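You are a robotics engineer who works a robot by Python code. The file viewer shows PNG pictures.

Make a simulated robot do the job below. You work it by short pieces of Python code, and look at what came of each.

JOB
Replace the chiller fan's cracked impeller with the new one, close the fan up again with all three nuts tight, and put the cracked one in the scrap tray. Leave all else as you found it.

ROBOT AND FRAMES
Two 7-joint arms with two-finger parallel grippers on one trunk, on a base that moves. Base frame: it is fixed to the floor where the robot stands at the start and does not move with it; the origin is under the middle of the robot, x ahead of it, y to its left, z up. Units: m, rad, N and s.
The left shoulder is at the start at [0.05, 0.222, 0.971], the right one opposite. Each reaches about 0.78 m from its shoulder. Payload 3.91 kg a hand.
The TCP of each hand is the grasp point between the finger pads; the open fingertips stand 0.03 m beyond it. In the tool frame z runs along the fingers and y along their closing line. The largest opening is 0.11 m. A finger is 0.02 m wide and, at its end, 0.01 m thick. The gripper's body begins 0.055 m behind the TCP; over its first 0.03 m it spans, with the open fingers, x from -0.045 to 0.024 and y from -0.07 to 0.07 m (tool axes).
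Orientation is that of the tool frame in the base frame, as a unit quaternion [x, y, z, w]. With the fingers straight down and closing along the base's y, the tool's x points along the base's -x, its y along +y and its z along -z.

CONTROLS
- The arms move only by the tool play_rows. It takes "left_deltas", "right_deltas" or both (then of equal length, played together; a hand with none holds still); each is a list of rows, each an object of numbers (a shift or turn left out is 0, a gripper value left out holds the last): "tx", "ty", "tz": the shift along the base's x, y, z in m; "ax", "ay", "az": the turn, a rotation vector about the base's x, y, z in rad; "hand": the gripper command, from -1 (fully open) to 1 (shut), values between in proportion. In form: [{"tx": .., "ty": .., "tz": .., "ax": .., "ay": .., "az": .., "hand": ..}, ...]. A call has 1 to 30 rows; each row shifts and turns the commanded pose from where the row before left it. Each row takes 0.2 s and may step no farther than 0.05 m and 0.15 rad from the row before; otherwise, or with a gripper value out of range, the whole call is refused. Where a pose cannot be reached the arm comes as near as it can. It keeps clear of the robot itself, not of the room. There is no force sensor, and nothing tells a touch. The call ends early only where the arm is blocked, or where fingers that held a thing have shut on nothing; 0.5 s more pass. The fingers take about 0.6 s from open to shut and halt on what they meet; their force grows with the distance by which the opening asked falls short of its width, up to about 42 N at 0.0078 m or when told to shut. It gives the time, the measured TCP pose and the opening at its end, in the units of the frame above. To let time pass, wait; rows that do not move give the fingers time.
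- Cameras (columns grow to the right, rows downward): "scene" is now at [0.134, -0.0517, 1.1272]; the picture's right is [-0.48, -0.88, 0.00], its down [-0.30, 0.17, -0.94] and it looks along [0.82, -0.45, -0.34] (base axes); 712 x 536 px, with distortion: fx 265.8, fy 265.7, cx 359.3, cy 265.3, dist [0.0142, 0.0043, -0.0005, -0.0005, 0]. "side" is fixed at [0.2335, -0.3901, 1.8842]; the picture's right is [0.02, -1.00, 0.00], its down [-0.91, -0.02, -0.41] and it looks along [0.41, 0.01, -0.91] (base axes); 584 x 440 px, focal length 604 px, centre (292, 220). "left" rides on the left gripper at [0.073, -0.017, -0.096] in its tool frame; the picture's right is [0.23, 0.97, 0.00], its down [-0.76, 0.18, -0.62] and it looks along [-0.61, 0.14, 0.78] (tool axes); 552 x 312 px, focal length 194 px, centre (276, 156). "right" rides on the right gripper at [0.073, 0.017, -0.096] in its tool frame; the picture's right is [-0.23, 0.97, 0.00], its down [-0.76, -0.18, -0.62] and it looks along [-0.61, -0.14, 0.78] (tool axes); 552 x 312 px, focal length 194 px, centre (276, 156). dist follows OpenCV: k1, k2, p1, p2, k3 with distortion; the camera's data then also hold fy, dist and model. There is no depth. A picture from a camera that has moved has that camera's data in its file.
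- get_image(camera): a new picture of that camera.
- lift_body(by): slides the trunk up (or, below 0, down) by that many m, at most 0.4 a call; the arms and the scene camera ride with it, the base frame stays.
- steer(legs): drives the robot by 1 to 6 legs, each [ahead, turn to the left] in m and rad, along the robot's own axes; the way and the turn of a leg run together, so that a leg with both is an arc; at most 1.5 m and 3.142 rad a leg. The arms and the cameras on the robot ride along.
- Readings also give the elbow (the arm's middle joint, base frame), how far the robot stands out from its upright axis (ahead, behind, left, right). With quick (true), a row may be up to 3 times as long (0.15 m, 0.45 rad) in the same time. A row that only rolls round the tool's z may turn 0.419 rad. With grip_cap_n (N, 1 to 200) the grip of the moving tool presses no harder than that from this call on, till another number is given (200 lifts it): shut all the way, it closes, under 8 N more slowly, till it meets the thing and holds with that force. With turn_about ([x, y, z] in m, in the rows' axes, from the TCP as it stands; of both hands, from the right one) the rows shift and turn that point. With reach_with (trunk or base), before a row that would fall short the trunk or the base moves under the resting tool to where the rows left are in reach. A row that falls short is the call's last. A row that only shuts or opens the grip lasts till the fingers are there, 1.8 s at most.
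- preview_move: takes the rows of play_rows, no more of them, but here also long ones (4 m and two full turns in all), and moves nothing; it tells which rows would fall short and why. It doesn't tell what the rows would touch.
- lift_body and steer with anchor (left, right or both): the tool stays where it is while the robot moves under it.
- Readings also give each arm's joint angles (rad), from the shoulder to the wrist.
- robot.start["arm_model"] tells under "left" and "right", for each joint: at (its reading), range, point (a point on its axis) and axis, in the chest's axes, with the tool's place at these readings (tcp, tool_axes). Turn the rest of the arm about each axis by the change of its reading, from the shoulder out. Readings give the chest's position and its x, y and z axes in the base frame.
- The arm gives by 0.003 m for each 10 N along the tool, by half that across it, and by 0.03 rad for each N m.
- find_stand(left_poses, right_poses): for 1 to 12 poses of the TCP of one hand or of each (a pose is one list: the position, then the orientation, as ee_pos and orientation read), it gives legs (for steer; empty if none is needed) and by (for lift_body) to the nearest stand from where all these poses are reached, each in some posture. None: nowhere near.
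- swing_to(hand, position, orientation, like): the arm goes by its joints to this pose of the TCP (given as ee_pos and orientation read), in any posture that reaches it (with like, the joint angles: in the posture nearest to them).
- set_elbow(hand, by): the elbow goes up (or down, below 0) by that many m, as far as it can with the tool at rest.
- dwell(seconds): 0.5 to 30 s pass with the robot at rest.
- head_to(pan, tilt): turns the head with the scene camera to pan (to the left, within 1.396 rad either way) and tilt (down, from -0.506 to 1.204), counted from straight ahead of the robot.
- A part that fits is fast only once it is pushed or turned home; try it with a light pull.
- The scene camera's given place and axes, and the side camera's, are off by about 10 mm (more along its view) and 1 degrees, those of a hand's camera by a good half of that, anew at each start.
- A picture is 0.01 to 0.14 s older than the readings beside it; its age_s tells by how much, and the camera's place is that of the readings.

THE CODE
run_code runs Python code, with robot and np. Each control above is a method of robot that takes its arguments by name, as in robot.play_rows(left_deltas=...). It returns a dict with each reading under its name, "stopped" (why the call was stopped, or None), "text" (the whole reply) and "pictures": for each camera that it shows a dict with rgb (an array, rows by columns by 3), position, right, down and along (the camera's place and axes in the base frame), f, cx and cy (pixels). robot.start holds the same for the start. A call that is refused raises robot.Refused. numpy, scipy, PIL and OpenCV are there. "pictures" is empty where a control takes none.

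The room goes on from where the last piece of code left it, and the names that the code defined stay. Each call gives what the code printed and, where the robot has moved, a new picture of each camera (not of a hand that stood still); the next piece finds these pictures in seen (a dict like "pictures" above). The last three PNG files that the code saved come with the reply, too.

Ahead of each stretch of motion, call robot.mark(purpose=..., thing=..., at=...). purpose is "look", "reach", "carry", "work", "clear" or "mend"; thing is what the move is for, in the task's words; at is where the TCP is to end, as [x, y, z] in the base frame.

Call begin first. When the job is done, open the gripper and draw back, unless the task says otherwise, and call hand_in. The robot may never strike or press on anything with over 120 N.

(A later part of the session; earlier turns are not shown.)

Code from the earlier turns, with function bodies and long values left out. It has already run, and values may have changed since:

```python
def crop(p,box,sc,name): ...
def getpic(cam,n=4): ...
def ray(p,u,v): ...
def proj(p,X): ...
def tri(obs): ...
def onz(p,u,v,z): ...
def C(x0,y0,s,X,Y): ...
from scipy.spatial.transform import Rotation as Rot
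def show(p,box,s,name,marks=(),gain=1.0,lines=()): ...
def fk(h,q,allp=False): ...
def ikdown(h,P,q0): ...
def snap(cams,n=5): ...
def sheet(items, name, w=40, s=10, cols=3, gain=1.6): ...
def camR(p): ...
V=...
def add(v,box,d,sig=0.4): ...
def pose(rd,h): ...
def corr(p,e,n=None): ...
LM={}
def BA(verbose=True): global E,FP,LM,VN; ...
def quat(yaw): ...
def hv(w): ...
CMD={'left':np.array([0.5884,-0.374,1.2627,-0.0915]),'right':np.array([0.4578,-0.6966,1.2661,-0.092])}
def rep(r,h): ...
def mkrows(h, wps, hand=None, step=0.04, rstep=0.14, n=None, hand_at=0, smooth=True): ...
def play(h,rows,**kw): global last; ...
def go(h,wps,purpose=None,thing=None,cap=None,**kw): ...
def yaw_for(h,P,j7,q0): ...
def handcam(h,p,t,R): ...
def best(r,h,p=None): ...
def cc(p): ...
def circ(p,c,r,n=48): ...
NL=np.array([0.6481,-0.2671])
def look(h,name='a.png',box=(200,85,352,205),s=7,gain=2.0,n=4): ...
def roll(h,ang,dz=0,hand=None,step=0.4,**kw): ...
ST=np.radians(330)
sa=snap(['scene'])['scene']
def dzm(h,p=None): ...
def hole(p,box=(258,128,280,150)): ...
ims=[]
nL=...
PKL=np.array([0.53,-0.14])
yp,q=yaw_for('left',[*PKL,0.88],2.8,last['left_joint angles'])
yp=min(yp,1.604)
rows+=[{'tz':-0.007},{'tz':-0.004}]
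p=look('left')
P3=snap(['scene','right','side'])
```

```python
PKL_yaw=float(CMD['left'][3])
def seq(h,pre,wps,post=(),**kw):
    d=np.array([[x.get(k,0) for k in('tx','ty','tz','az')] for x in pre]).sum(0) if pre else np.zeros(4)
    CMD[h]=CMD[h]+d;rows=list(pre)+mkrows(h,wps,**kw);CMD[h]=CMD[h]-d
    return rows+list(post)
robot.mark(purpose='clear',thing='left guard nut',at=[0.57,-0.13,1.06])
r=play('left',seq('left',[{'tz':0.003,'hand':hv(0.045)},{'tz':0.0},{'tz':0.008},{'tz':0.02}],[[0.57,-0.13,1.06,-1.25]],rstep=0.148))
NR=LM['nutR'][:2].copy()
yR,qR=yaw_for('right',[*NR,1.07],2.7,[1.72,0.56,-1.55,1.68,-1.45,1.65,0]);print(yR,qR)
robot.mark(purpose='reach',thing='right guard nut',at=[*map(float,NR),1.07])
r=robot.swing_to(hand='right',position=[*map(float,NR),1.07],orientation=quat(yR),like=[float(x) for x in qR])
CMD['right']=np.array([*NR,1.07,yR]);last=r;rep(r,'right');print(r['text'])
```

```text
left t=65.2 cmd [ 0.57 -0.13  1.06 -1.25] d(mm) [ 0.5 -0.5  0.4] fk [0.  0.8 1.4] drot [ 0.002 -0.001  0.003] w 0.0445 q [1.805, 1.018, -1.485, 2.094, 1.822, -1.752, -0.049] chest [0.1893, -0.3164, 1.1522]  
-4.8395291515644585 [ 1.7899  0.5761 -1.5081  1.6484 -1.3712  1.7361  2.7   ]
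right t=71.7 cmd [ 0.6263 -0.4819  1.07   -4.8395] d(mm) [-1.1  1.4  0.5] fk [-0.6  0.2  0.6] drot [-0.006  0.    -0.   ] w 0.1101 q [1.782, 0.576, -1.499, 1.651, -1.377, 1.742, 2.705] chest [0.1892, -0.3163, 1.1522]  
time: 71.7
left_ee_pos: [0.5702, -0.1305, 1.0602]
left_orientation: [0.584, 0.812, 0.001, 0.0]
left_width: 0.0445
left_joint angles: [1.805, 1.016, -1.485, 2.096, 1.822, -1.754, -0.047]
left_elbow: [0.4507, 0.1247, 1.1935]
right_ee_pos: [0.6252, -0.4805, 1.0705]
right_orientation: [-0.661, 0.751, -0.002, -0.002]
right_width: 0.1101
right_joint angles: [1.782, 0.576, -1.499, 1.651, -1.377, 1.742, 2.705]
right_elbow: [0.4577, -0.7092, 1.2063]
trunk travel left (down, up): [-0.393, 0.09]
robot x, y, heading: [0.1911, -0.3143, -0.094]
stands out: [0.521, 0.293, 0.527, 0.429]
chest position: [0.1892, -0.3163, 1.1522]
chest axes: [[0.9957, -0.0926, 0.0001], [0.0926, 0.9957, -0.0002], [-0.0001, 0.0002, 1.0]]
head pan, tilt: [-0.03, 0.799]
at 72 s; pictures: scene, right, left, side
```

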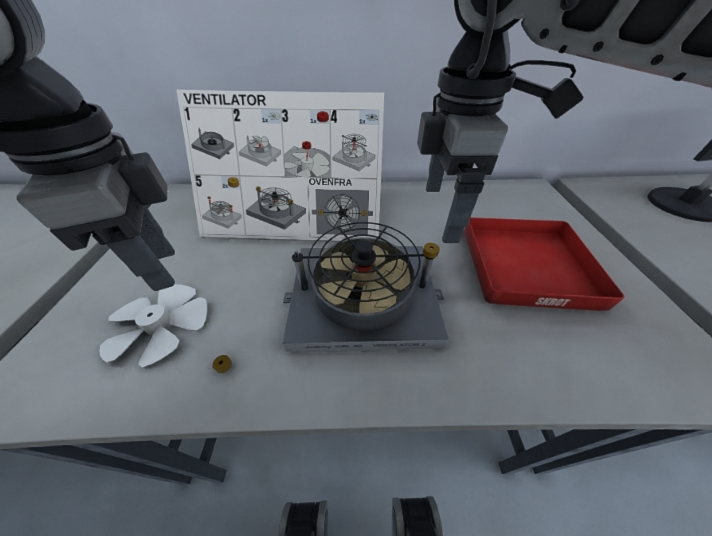

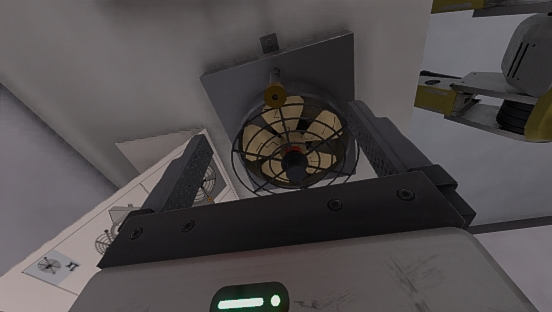

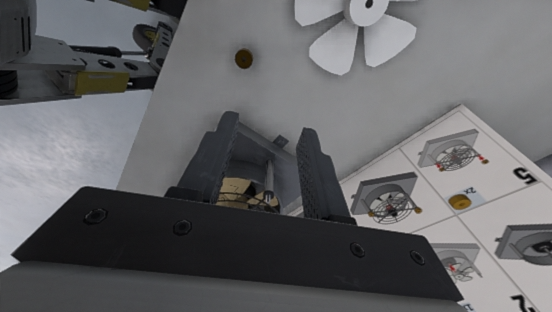

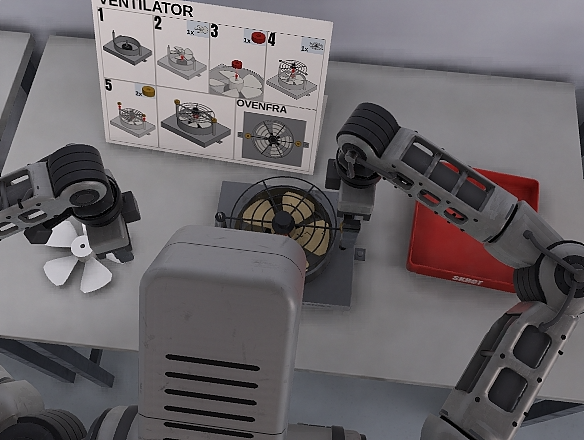

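```python
V['r4']=look('right','a.png',box=(195,25,365,205),s=7,gain=2.0,n=6)
V['l4']=look('left',None,n=6)
q=cc(V['r4']);ql=cc(V['l4'])
mk=[proj(q,X) for X in LM.values()];ml=[proj(ql,X) for X in LM.values()]
sheet([(V['r4'],255,76),(V['r4'],250,22,mk),(V['l4'],224,39),(V['l4'],349,-15,ml),(V['l4'],262,122,ml),(V['r4'],273,146,mk)],'b.png',gain=2)
for k in LM: print(k,((proj(q,LM[k])-[195,25])*7).round())
```

```text
BL [ 430. 1172.]
BR [ 33. 368.]
FL [1124. 1045.]
FLb [1096.  985.]
FR [1105.   54.]
FRb [1069.   33.]
imp [ 985. 1476.]
knob [ 706. 1043.]
nutL [ 790. 1333.]
nutR [559. 504.]
sBL [ 412. 1173.]
sBR [263. 876.]
sFL [1087. 1049.]
sFR [1072.  694.]
tLb [ 729. 1103.]
tLf [ 799. 1090.]
tRb [448.  90.]
tRf [562.  53.]
at 72 s; pictures: a.png, b.png
```

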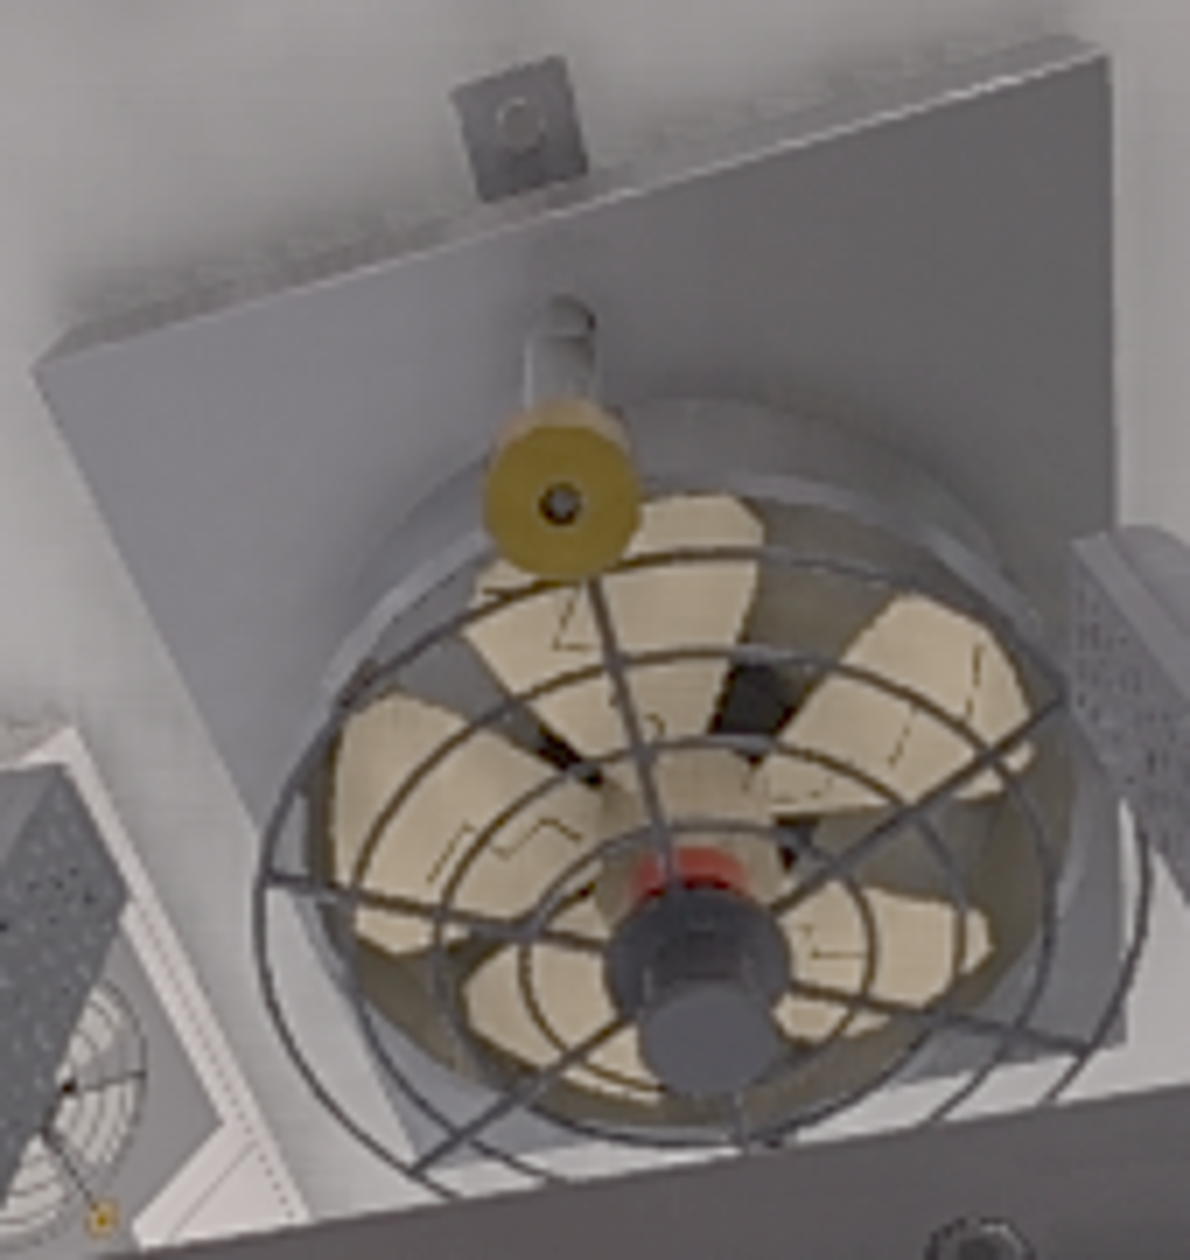

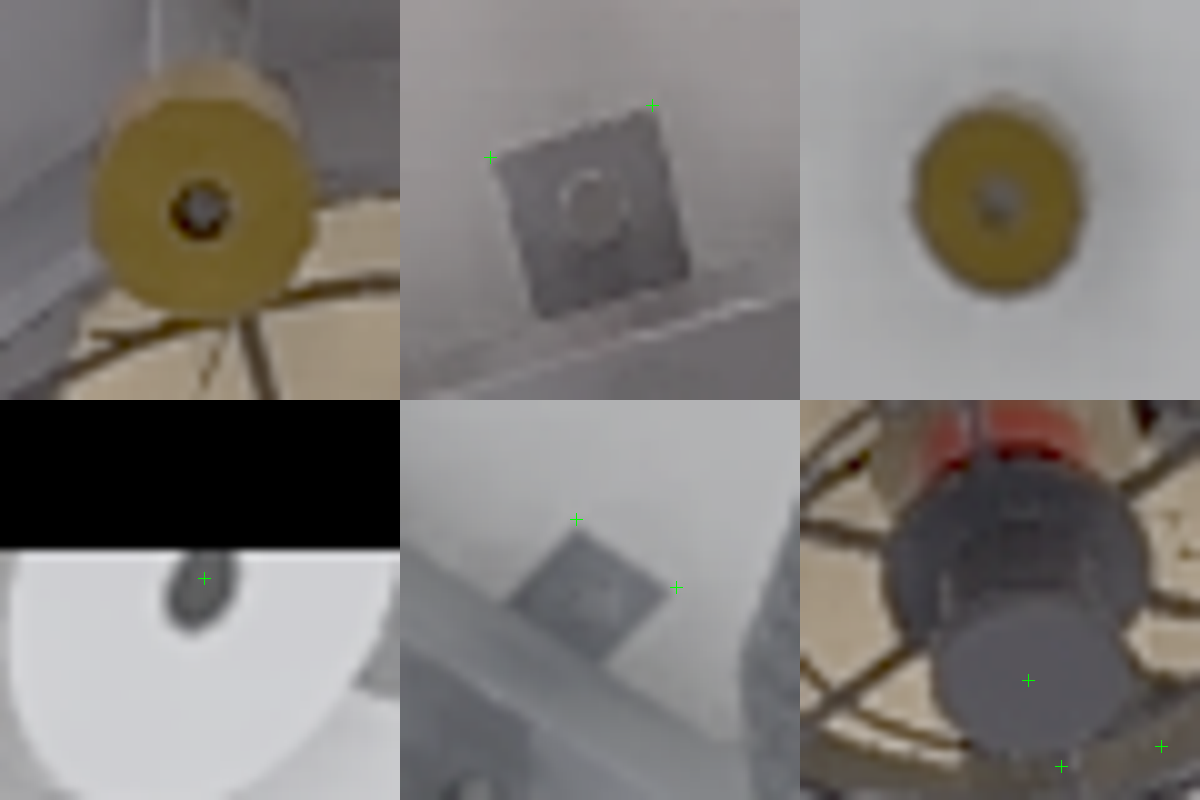

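```python
add('r4',(195,25,7),dict(nutR=(561,504),tRb=(450,92),tRf=(563,54),FR=(1108,56),BR=(32,371),FL=(1127,1043),knob=(706,1040),sBR=(264,879),sBL=(412,1174),sFL=(1088,1051)),0.3)
add('l4',(349,-15,10),dict(imp=(202,182)));add('l4',(262,122,10),dict(tLf=(177,123),tLb=(275,192)))
BA(['nutL','nutR','knob','imp','sFL','FL','FLb','tLf'])
from scipy.ndimage import map_coordinates,gaussian_filter
def phase(p,c,r=0.012,nside=12,span=1.75):
    q=cc(p);away=np.arctan2(*(c-q['position'])[[1,0]])
    a=away+np.linspace(-span,span,120);rr=np.linspace(r-0.0022,r+0.0022,45)
    X=c+np.stack([np.outer(np.cos(a),rr),np.outer(np.sin(a),rr),np.zeros((120,45))],-1)
    uv=proj(q,X.reshape(-1,3))-0.5
    I=np.stack([map_coordinates(p['rgb'][...,k].astype(float),uv[:,::-1].T,order=3).reshape(120,45) for k in range(3)],-1)
    G=np.linalg.norm(np.gradient(I,axis=1),axis=2)**4;e=(G*rr).sum(1)/G.sum(1);w=np.sqrt(G.max(1)**.25)
    A=np.c_[np.ones(120),np.cos(a),np.sin(a),np.cos(nside*a),np.sin(nside*a)]
    s=np.linalg.lstsq(A*w[:,None],e*w,rcond=None)[0]
    return dict(r=round(s[0],5),dxy=s[1:3]*1e3,amp=round(np.hypot(*s[3:])*1e3,3),vertex=np.arctan2(s[4],s[3])/nside)
def flatyaw(v,y,n=12):
    per=2*np.pi/n;return y+((v+per/2-y+per/2)%per-per/2)
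t_=phase(V['l2'],LM['nutL']);print(t_,flatyaw(t_['vertex'],-3.94))
t_=phase(V['r4'],LM['nutR']);print(t_,flatyaw(t_['vertex'],-4.80))
NR=LM['nutR'][:2]+[0.0005,-0.0005];yR=flatyaw(t_['vertex'],-4.80)
r=go('right',[[*NR,0.9927,yR]],'reach','right guard nut',step=0.02,hand=0.042)
V['r5']=look('right');print(dzm('right'),phase(V['r5'],LM['nutR']))
def tcam(h): return cc(handcam(h,dict(f=194.1,cx=276,cy=156,cam=h),np.zeros(3),np.eye(3)))
print('axis px',(proj(tcam('right'),[0,0,0.0205])-[200,85])*7,(proj(tcam('left'),[0,0,0.0205])-[200,85])*7)
```

```text
scene [-0.0023 -0.0064  0.0077 -0.0073 -0.0015  0.003   0.0015]
side [-0.0028 -0.0004 -0.0125 -0.0062  0.0084  0.0044 -0.0012]
left [ 0.0051 -0.0029  0.0039 -0.0046 -0.0009 -0.0089 -0.0004]
right [ 0.001   0.0013 -0.0063  0.0059 -0.0016  0.0051  0.001 ]
fp [-0.0003  0.0007  0.0001] rms 0.5107106790132022
FL [ 0.5417 -0.2355  0.8791] [0.0005 0.0005 0.001 ]
FLb [ 0.5419 -0.235   0.8515] [0.0016 0.0009 0.0016]
imp [ 0.6224 -0.012   0.8797] [0.0007 0.0007 0.0011]
knob [ 0.637  -0.3746  0.9801] [0.0005 0.0005 0.001 ]
nutL [ 0.6479 -0.2672  0.9729] [0.0005 0.0004 0.0009]
nutR [ 0.6262 -0.4819  0.973 ] [0.0005 0.0004 0.001 ]
sFL [ 0.5647 -0.3224  0.9579] [0.0005 0.0004 0.0009]
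tLf [ 0.6404 -0.2225  0.8511] [0.0005 0.0005 0.0011]
bad ('l1', 'sFL') [ 0.372  -0.9548]
{'r': np.float64(0.01208), 'dxy': array([-0.1151, -0.2234]), 'amp': np.float64(0.173), 'vertex': np.float64(-0.09683439687584455)} -4.023825213863086
{'r': np.float64(0.0119), 'dxy': array([-0.0839,  1.5697]), 'amp': np.float64(0.154), 'vertex': np.float64(-0.05483851792738826)} -5.029026886111228
right t=73.0 cmd [ 0.6267 -0.4824  0.9927 -5.029 ] d(mm) [ 1.   0.  -0.5] fk [-0.2  0.4  1. ] drot [-0.003  0.     0.006] w 0.0417 q [1.655, 0.597, -1.578, 1.707, -1.496, 1.606, 2.901] chest [0.1893, -0.3165, 1.1521]  
[0.6975 0.388  0.5703] {'r': np.float64(0.01241), 'dxy': array([0.1389, 0.6972]), 'amp': np.float64(0.066), 'vertex': np.float64(0.25870703217193375)}
axis px [524.5879 360.2764] [482.7082 378.3022]
at 73 s; pictures: scene, right, side, a.png
```

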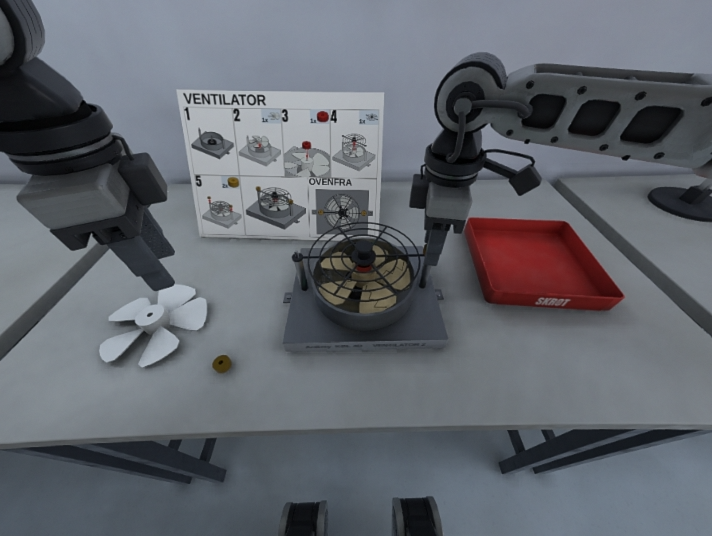

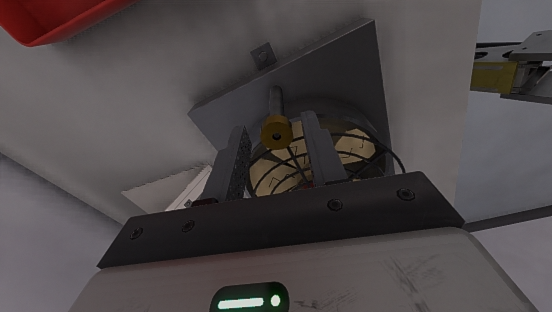

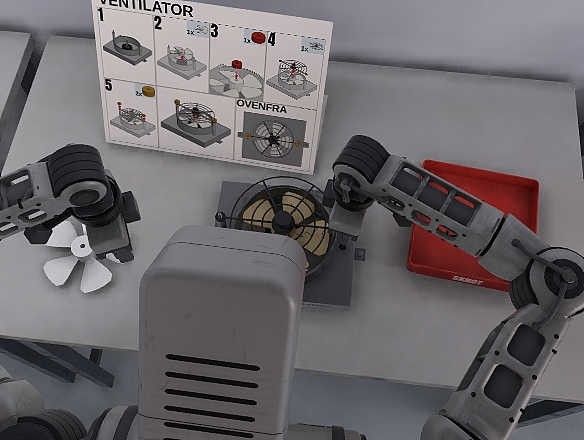

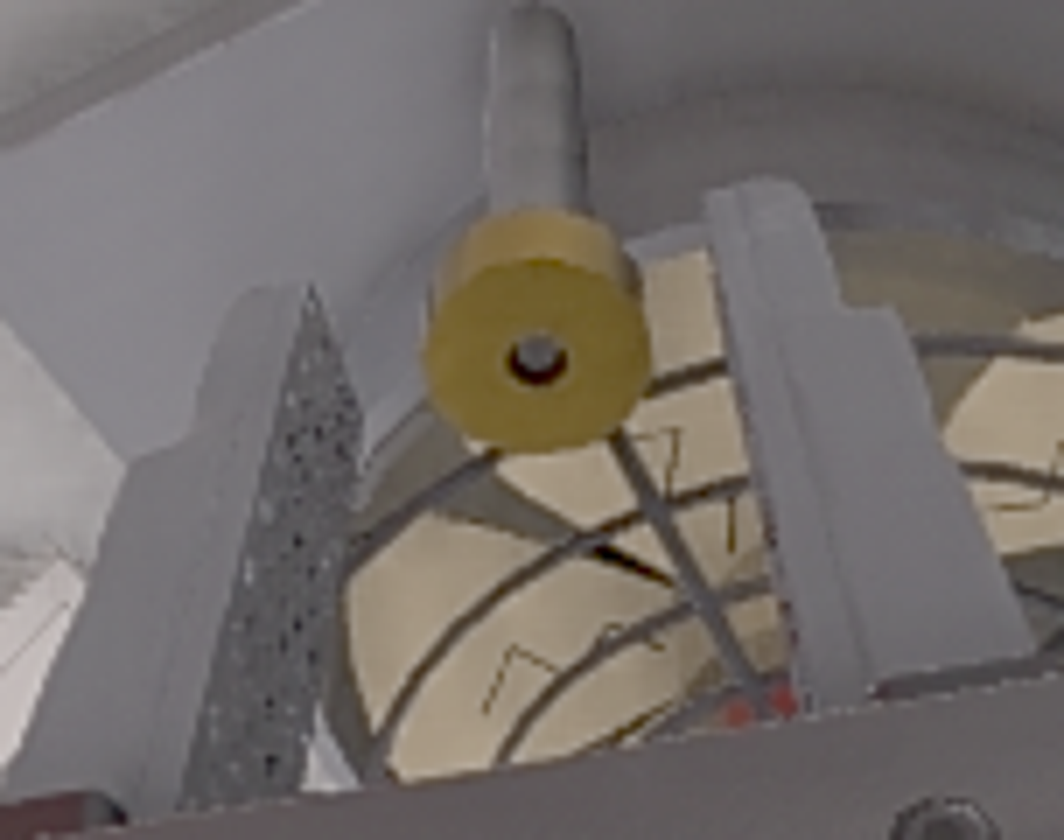

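```python
def offs(h,uv,zt):
    o,d=ray(tcam(h),*uv);X=o+d*(zt-o[2])/d[2]
    return X[:2],(Rot.from_quat(quat(CMD[h][3])).apply([X[0],X[1],0]))[:2]
ot,ob=offs('right',C(200,85,7,537,359),0.0203);print(ot,ob)
NR=CMD['right'][:2]+ob
robot.mark(purpose='work',thing='right guard nut',at=[*map(float,NR),1.0])
r=play('right',[{'tx':float(ob[0]),'ty':float(ob[1]),'tz':-0.0005,'hand':hv(0.034)},{'hand':1.0}]+roll('right',ST,0.0009),grip_cap_n=35)
ims=[];BR_=(264,125,286,147)
p=look('right',None);print(1,dzm('right'),hole(p,BR_));ims.append((p,240,95))
nR=1
for k in range(3):
    r=play('right',[{'hand':hv(0.036)}]+roll('right',-ST))
    r=play('right',[{'hand':1.0}]+roll('right',ST,0.0009)+([{'tz':0.003}] if k==2 else []));nR+=1
    p=look('right',None);d=dzm('right');print(nR,d,hole(p,BR_));ims.append((p,240,95))
sheet(ims,'a.png',w=70,s=6,gain=2,cols=2)
```

```text
[-0.      0.0013] [-0.0013  0.0004]
right t=77.9 cmd [ 0.6255 -0.482   0.9931  0.7306] d(mm) [ 0.3 -0.  -0.5] fk [0.2 0.3 0.1] drot [-0.003  0.001  0.001] w 0.0231 q [1.566, 0.597, -1.468, 1.714, -1.56, 1.672, -2.85] chest [0.1899, -0.3163, 1.1537]  
1 [0.8211 0.2257 0.039 ] [274.7339 137.8744]
right t=82.6 cmd [ 0.6255 -0.482   0.9931 -5.029 ] d(mm) [ 0.9  0.5 -0.5] fk [ 0.1 -0.3  0.1] drot [ 0.001 -0.002  0.   ] w 0.0364 q [1.667, 0.604, -1.583, 1.717, -1.489, 1.599, 2.911] chest [0.1892, -0.3159, 1.1485]  
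right t=86.9 cmd [ 0.6255 -0.482   0.994   0.7306] d(mm) [ 0.4 -0.3  0.2] fk [-0.3  0.2  0.1] drot [ 0.003 -0.001 -0.   ] w 0.0225 q [1.585, 0.6, -1.484, 1.717, -1.546, 1.663, -2.847] chest [0.1895, -0.3165, 1.1519]  
2 [0.3724 0.2321 0.6711] [274.8207 137.3297]
right t=90.9 cmd [ 0.6255 -0.482   0.994  -5.029 ] d(mm) [ 0.2 -0.4  0.1] fk [-0.   0.5  1. ] drot [ 0.002  0.004 -0.002] w 0.0363 q [1.663, 0.602, -1.578, 1.714, -1.487, 1.602, 2.909] chest [0.1881, -0.3164, 1.1503]  
right t=95.1 cmd [ 0.6255 -0.482   0.9949  0.7306] d(mm) [1.8 0.4 1.4] fk [-0.1  0.1  0.8] drot [ 0.004  0.001 -0.   ] w 0.0237 q [1.607, 0.6, -1.496, 1.712, -1.525, 1.66, -2.848] chest [0.189, -0.3162, 1.1483]  
3 [ 0.896  -0.3485  1.4604] [274.8403 136.7426]
right t=99.2 cmd [ 0.6255 -0.482   0.9949 -5.029 ] d(mm) [-0.6 -0.3  1.7] fk [-0.9  0.6  0.4] drot [-0.004  0.002 -0.002] w 0.0356 q [1.655, 0.6, -1.573, 1.717, -1.496, 1.609, 2.913] chest [0.1891, -0.3165, 1.1524]  
right t=103.6 cmd [ 0.6255 -0.482   0.9988  0.7306] d(mm) [ 0.5 -0.8 -3.1] fk [-0.8  0.  -2.4] drot [-0.003  0.003 -0.   ] w 0.0237 q [1.593, 0.597, -1.482, 1.714, -1.538, 1.674, -2.845] chest [0.1898, -0.3156, 1.1503]  
4 [ 0.2801 -0.5655 -2.2751] [274.945 136.672]
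at 104 s; pictures: scene, right, side, a.png
```

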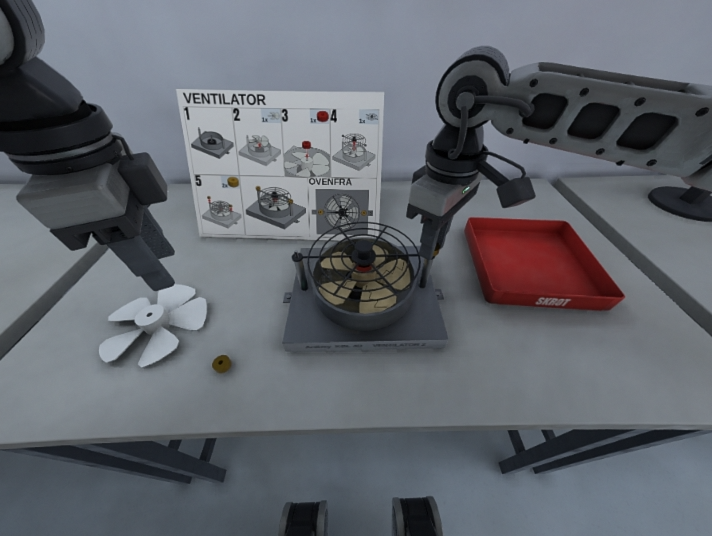

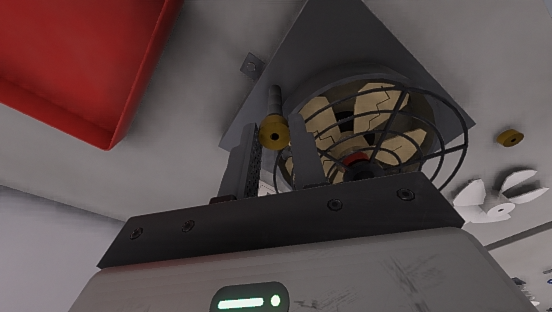

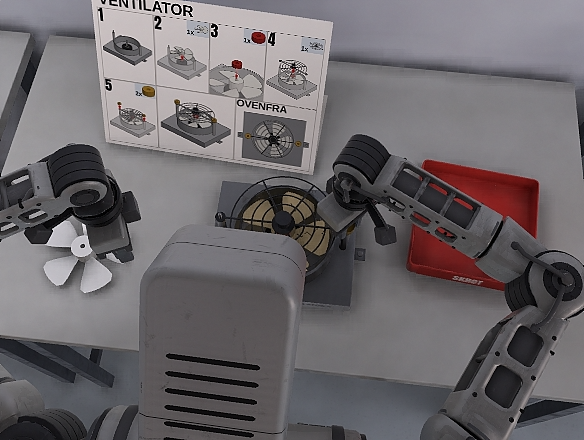

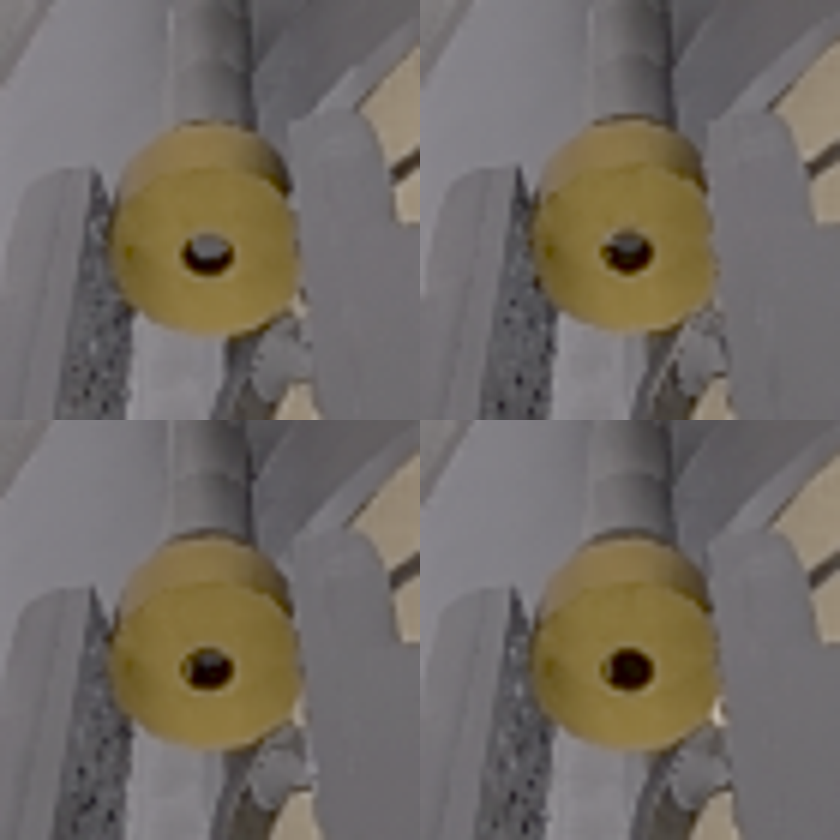

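```python
r=play('right',[{'tz':-0.003,'hand':hv(0.036)}]+roll('right',-ST))
r=play('right',[{'hand':1.0}]+roll('right',ST,0.002)+[{'tz':0.002}]);nR+=1
p=look('right');d=dzm('right');print(nR,d,hole(p,BR_))
sc1=cc(V['sc1']);ZT=0.852
for n,uv in dict(e1=(100,439),e2=(400,430),e3=(700,424),trFLb=(489,303),trFRb=(609,309)).items(): print(n,onz(sc1,*uv,ZT))
for n,(a,b) in dict(FL=((492,290),(407,263)),FR=((624,296),(533,287)),BL=((468,218),(424,158)),BR=((567,221),(541,179))).items(): print(n,*tri([(sc1,*a),(cc(V['sd']),*b)]))
```

```text
right t=107.4 cmd [ 0.6255 -0.482   0.9958 -5.029 ] d(mm) [-0.4  0.1  1. ] fk [-0.3  0.7  1.7] drot [ 0.001 -0.002  0.   ] w 0.0364 q [1.667, 0.602, -1.574, 1.717, -1.487, 1.607, 2.913] chest [0.1893, -0.3155, 1.1501]  
right t=111.8 cmd [ 0.6255 -0.482   0.9998  0.7306] d(mm) [-1.  -0.4  1.1] fk [-0.7 -0.1  0.6] drot [-0.004  0.     0.001] w 0.0223 q [1.602, 0.597, -1.48, 1.714, -1.532, 1.679, -2.847] chest [0.1893, -0.3155, 1.1501]  
5 [-0.1973 -0.4765  1.6566] [274.8037 135.9092]
e1 [ 0.452  -0.0072  0.852 ]
e2 [ 0.4103 -0.3933  0.852 ]
e3 [ 0.3744 -0.7858  0.852 ]
trFLb [ 0.5911 -0.6047  0.852 ]
trFRb [ 0.5524 -0.8111  0.852 ]
FL [ 0.5898 -0.5926  0.8956] [0.0012, 0.0012]
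FR [ 0.5513 -0.8088  0.8917] [0.0006, 0.0006]
BL [ 0.8067 -0.6422  0.8866] [0.002, 0.002]
BR [ 0.7644 -0.8588  0.8872] [0.0009, 0.0009]
at 112 s; pictures: scene, right, side, a.png
```

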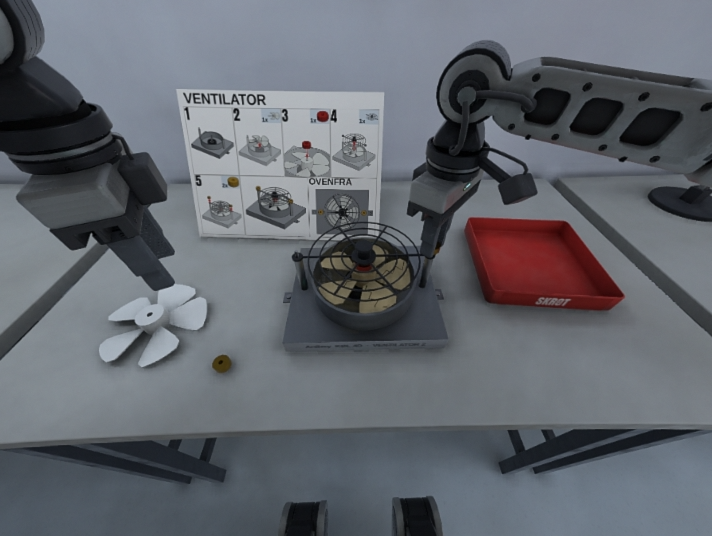

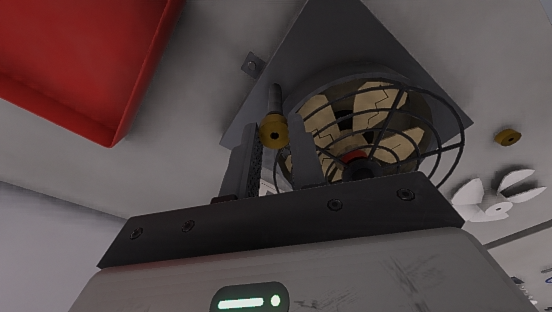

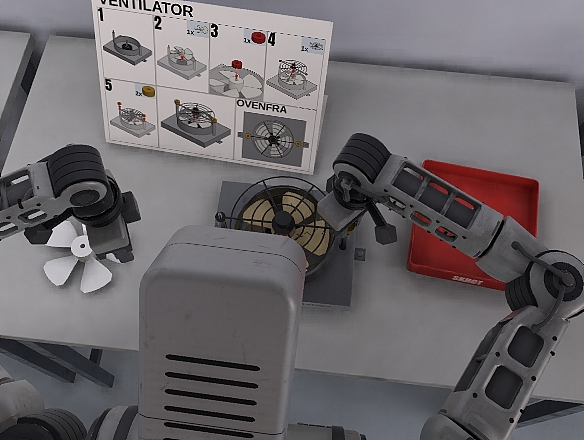

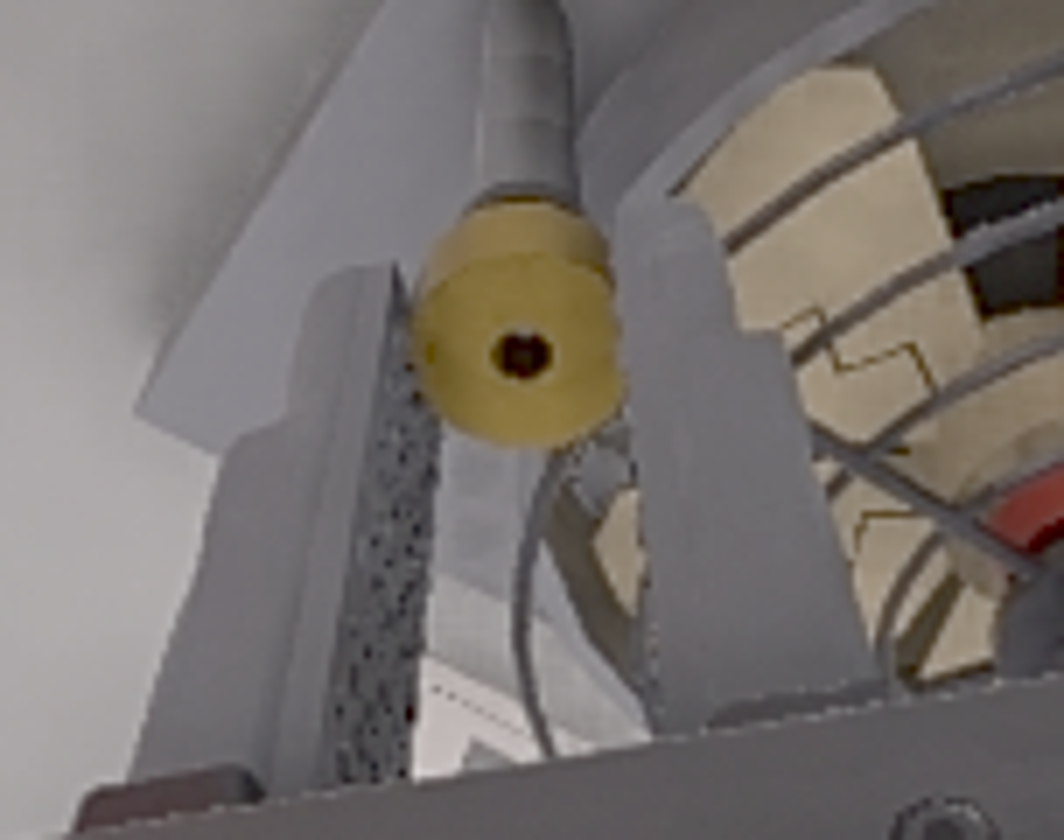

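```python
PKR=np.array([0.466,-0.45])
yp,q=yaw_for('right',[*PKR,0.88],-2.8,last['right_joint angles']);print(yp,q)
y0=CMD['right'][3];yp=min(yp,y0);PKR_yaw=float(yp)
robot.mark(purpose='carry',thing='right guard nut',at=[*map(float,PKR),0.883])
rows=seq('right',[{'tz':0.006},{'tz':0.012}],[[NR[0]-0.018,NR[1],1.03,y0],[PKR[0]+0.045,PKR[1]-0.012,1.01,yp],[*PKR,0.95,yp],[*PKR,0.894,yp]],[{'tz':-0.007},{'tz':-0.004}],step=0.035)
pv=robot.preview_move(right_deltas=rows)['text'];print(pv)
assert 'every row' in pv
r=play('right',rows)
p=look('right');print(dzm('right'),hole(p,BR_))
```

```text
1.197788487766352 [ 1.3599  0.6848 -1.688   2.2961 -1.8601  1.4943 -2.8   ]
every row is in reach
right t=114.6 cmd [ 0.466  -0.45    0.883   0.7306] d(mm) [-0.1  0.1  1.1] fk [-0.4  0.4  0.6] drot [-0.004 -0.001 -0.   ] w 0.0223 q [1.368, 0.681, -1.682, 2.3, -1.848, 1.504, -2.327] chest [0.1893, -0.3155, 1.1508]  
[0.4226 0.3613 0.8647] [274.7286 135.7347]
at 115 s; pictures: scene, right, side, a.png
```

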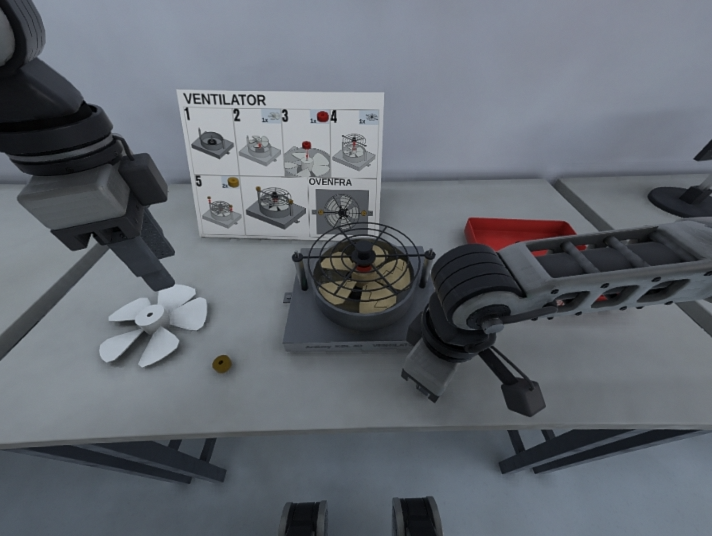

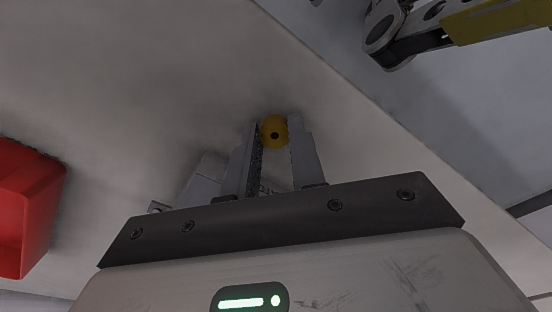

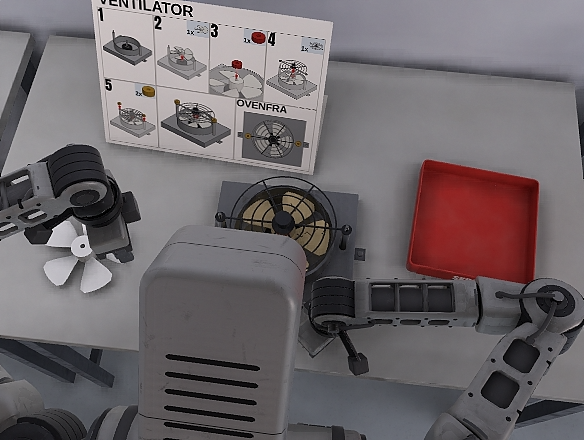

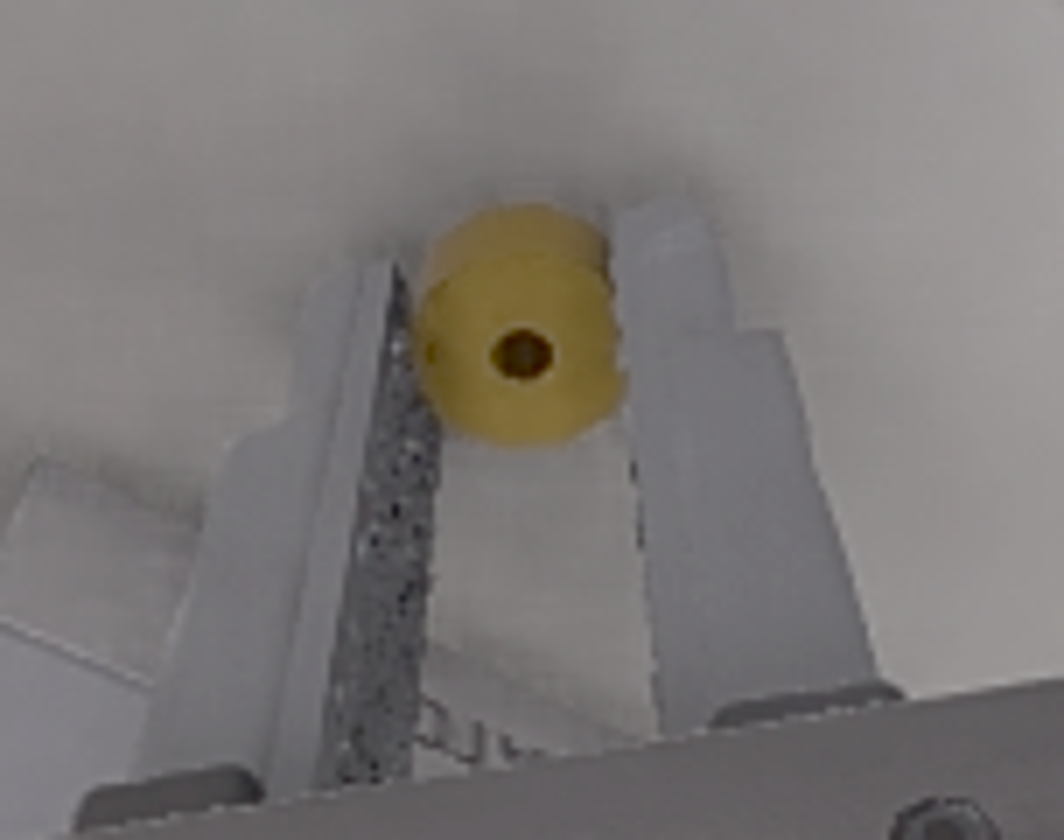

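```python
YG=-0.1007;KN=np.array([0.6365,-0.3747])
robot.mark(purpose='reach',thing='fan guard',at=[*map(float,KN),0.994])
rows=seq('right',[{'tz':-0.0005,'hand':hv(0.048)},{'tz':0.0},{'tz':0.01},{'tz':0.025}],[[*PKR,0.98,0.6],[0.51,-0.43,1.04,0.4],[0.61,-0.386,1.045,YG],[*KN,1.028,YG],[*KN,1.005,YG]],[{'tz':-0.007},{'tz':-0.004}],step=0.035)
r=play('right',rows)
V['r6']=look('right',box=(100,50,480,230),s=3.8,n=6);print(dzm('right'))
q=cc(V['r6']);k=LM['knob']
show(V['r6'],(225,95,330,180),10,'b.png',gain=2.4,lines=[circ(q,k,.013)])
```

```text
right t=118.6 cmd [ 0.6365 -0.3747  0.994  -0.1007] d(mm) [1.1 0.6 0.1] fk [-0.2 -0.3  1.6] drot [-0.    -0.002  0.001] w 0.0482 q [1.635, 0.276, -1.529, 1.522, -1.513, 1.63, -1.885] chest [0.1894, -0.3162, 1.1471]  
[ 0.867  -0.03    1.3065]
at 119 s; pictures: scene, right, side, a.png, b.png
```

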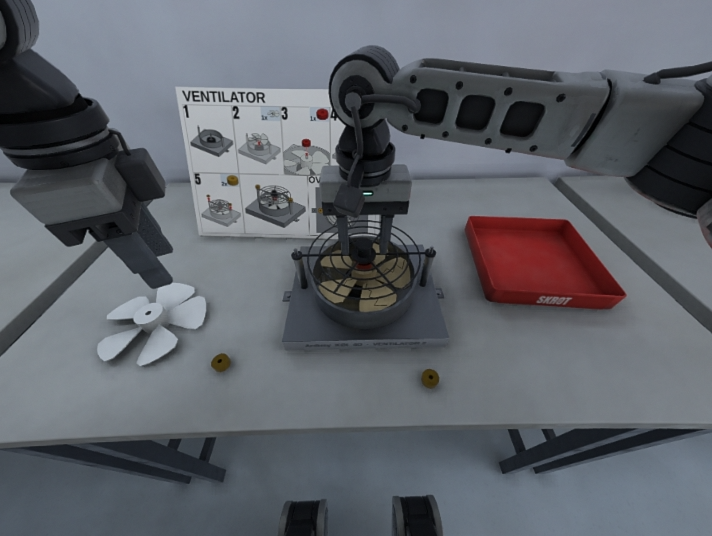

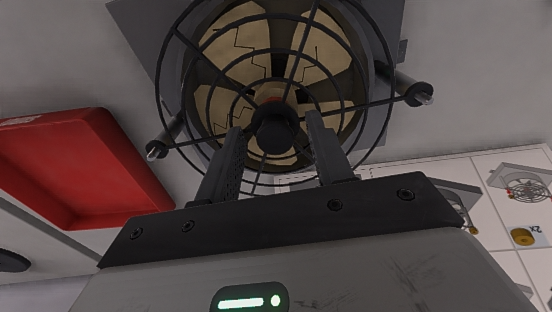

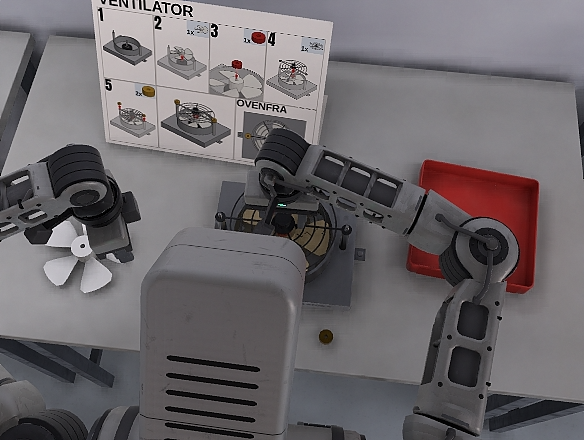

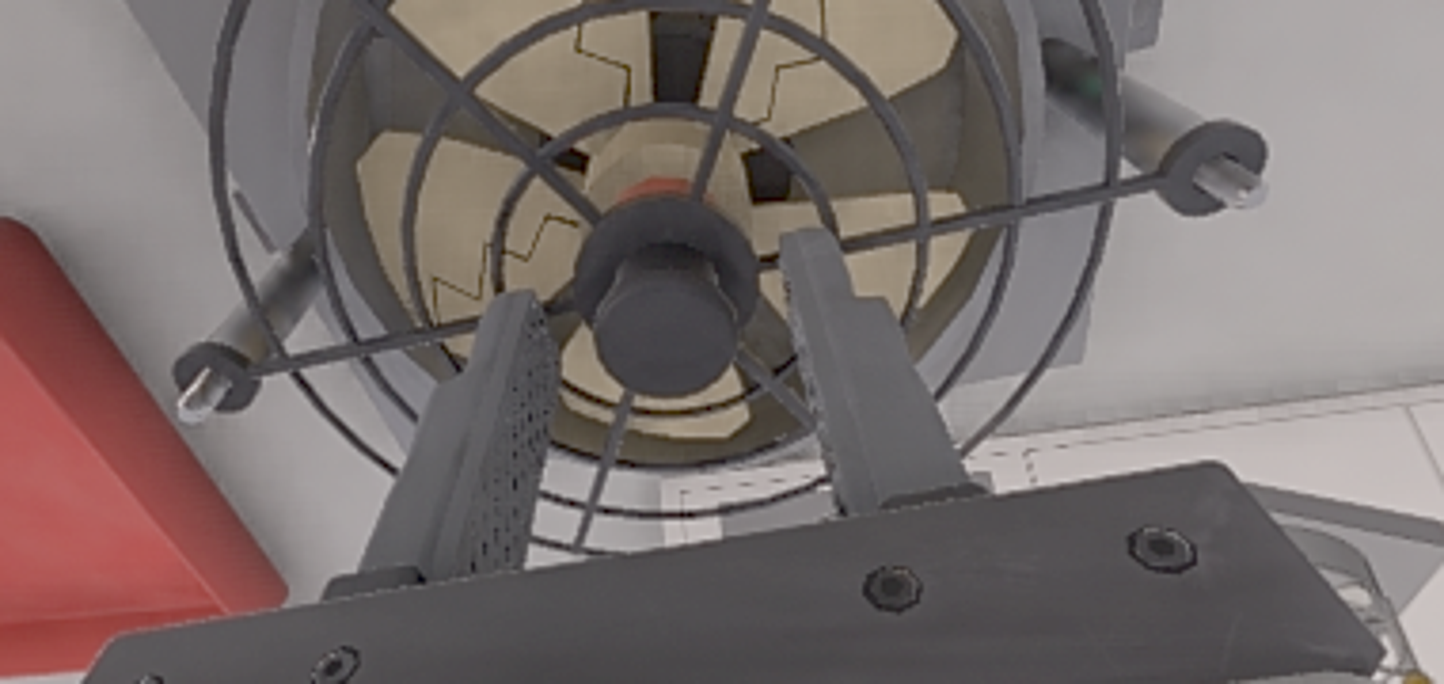

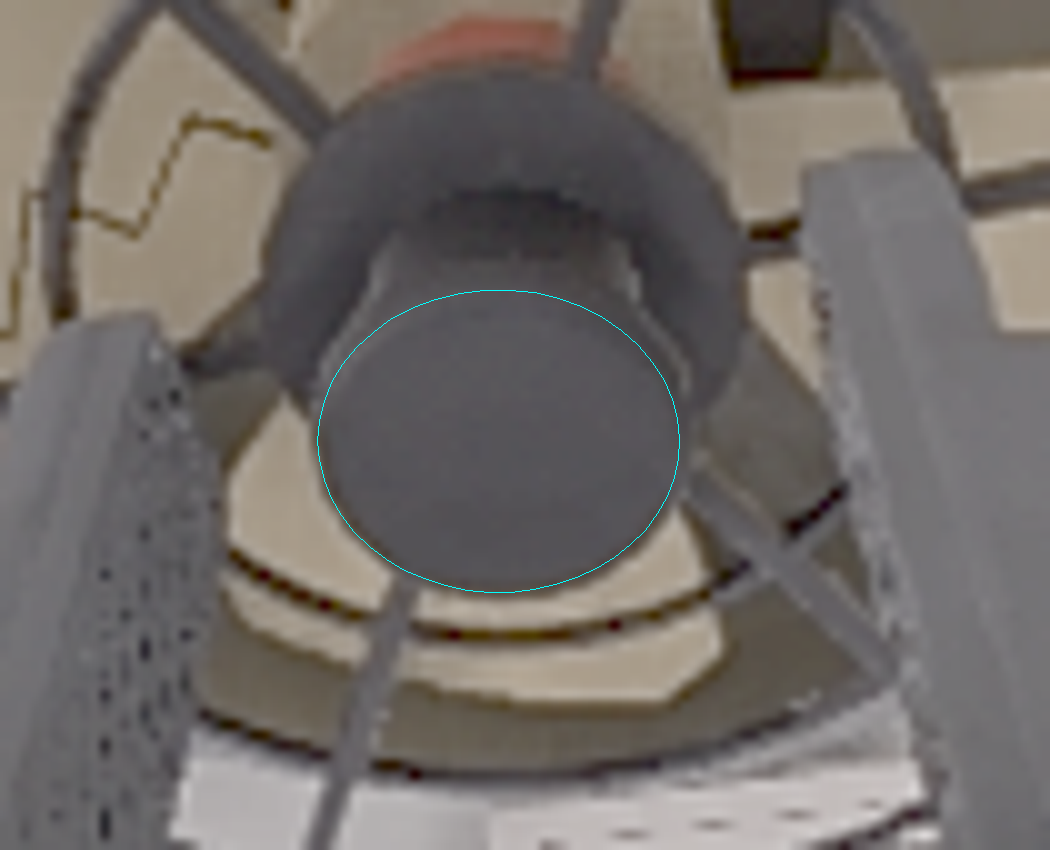

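```python
r=play('right',[{'hand':1.0}],grip_cap_n=35)
G0=look('right',None,n=6);print(dzm('right'))
robot.mark(purpose='carry',thing='fan guard',at=[0.476,-0.64,0.89])
r=play('right',[{'tz':0.003},{'tz':0.006},{'tz':0.01},{'tz':0.011}])
G1=look('right',box=(100,50,480,230),s=3.8,n=6);print(dzm('right'))
sheet([(G0,130,125),(G0,395,70),(G1,130,110),(G1,385,65)],'b.png',w=50,s=10,cols=2,gain=2.2)
```

```text
right t=119.8 cmd [ 0.6365 -0.3747  0.994  -0.1007] d(mm) [-0.1 -1.3  1.9] fk [-0.4 -0.7  1.6] drot [-0.002 -0.002 -0.001] w 0.0266 q [1.635, 0.276, -1.529, 1.522, -1.513, 1.632, -1.885] chest [0.1894, -0.3162, 1.1471]  
[-0.006  -1.4146  1.974 ]
right t=121.0 cmd [ 0.6365 -0.3747  1.024  -0.1007] d(mm) [-0.4 -1.1  2.5] fk [-1.2  0.6  1.3] drot [-0.002 -0.002  0.001] w 0.0266 q [1.682, 0.267, -1.494, 1.504, -1.47, 1.682, -1.888] chest [0.1894, -0.3162, 1.1471]  
[-0.73   -0.2229  2.2401]
at 121 s; pictures: scene, right, side, a.png, b.png
```

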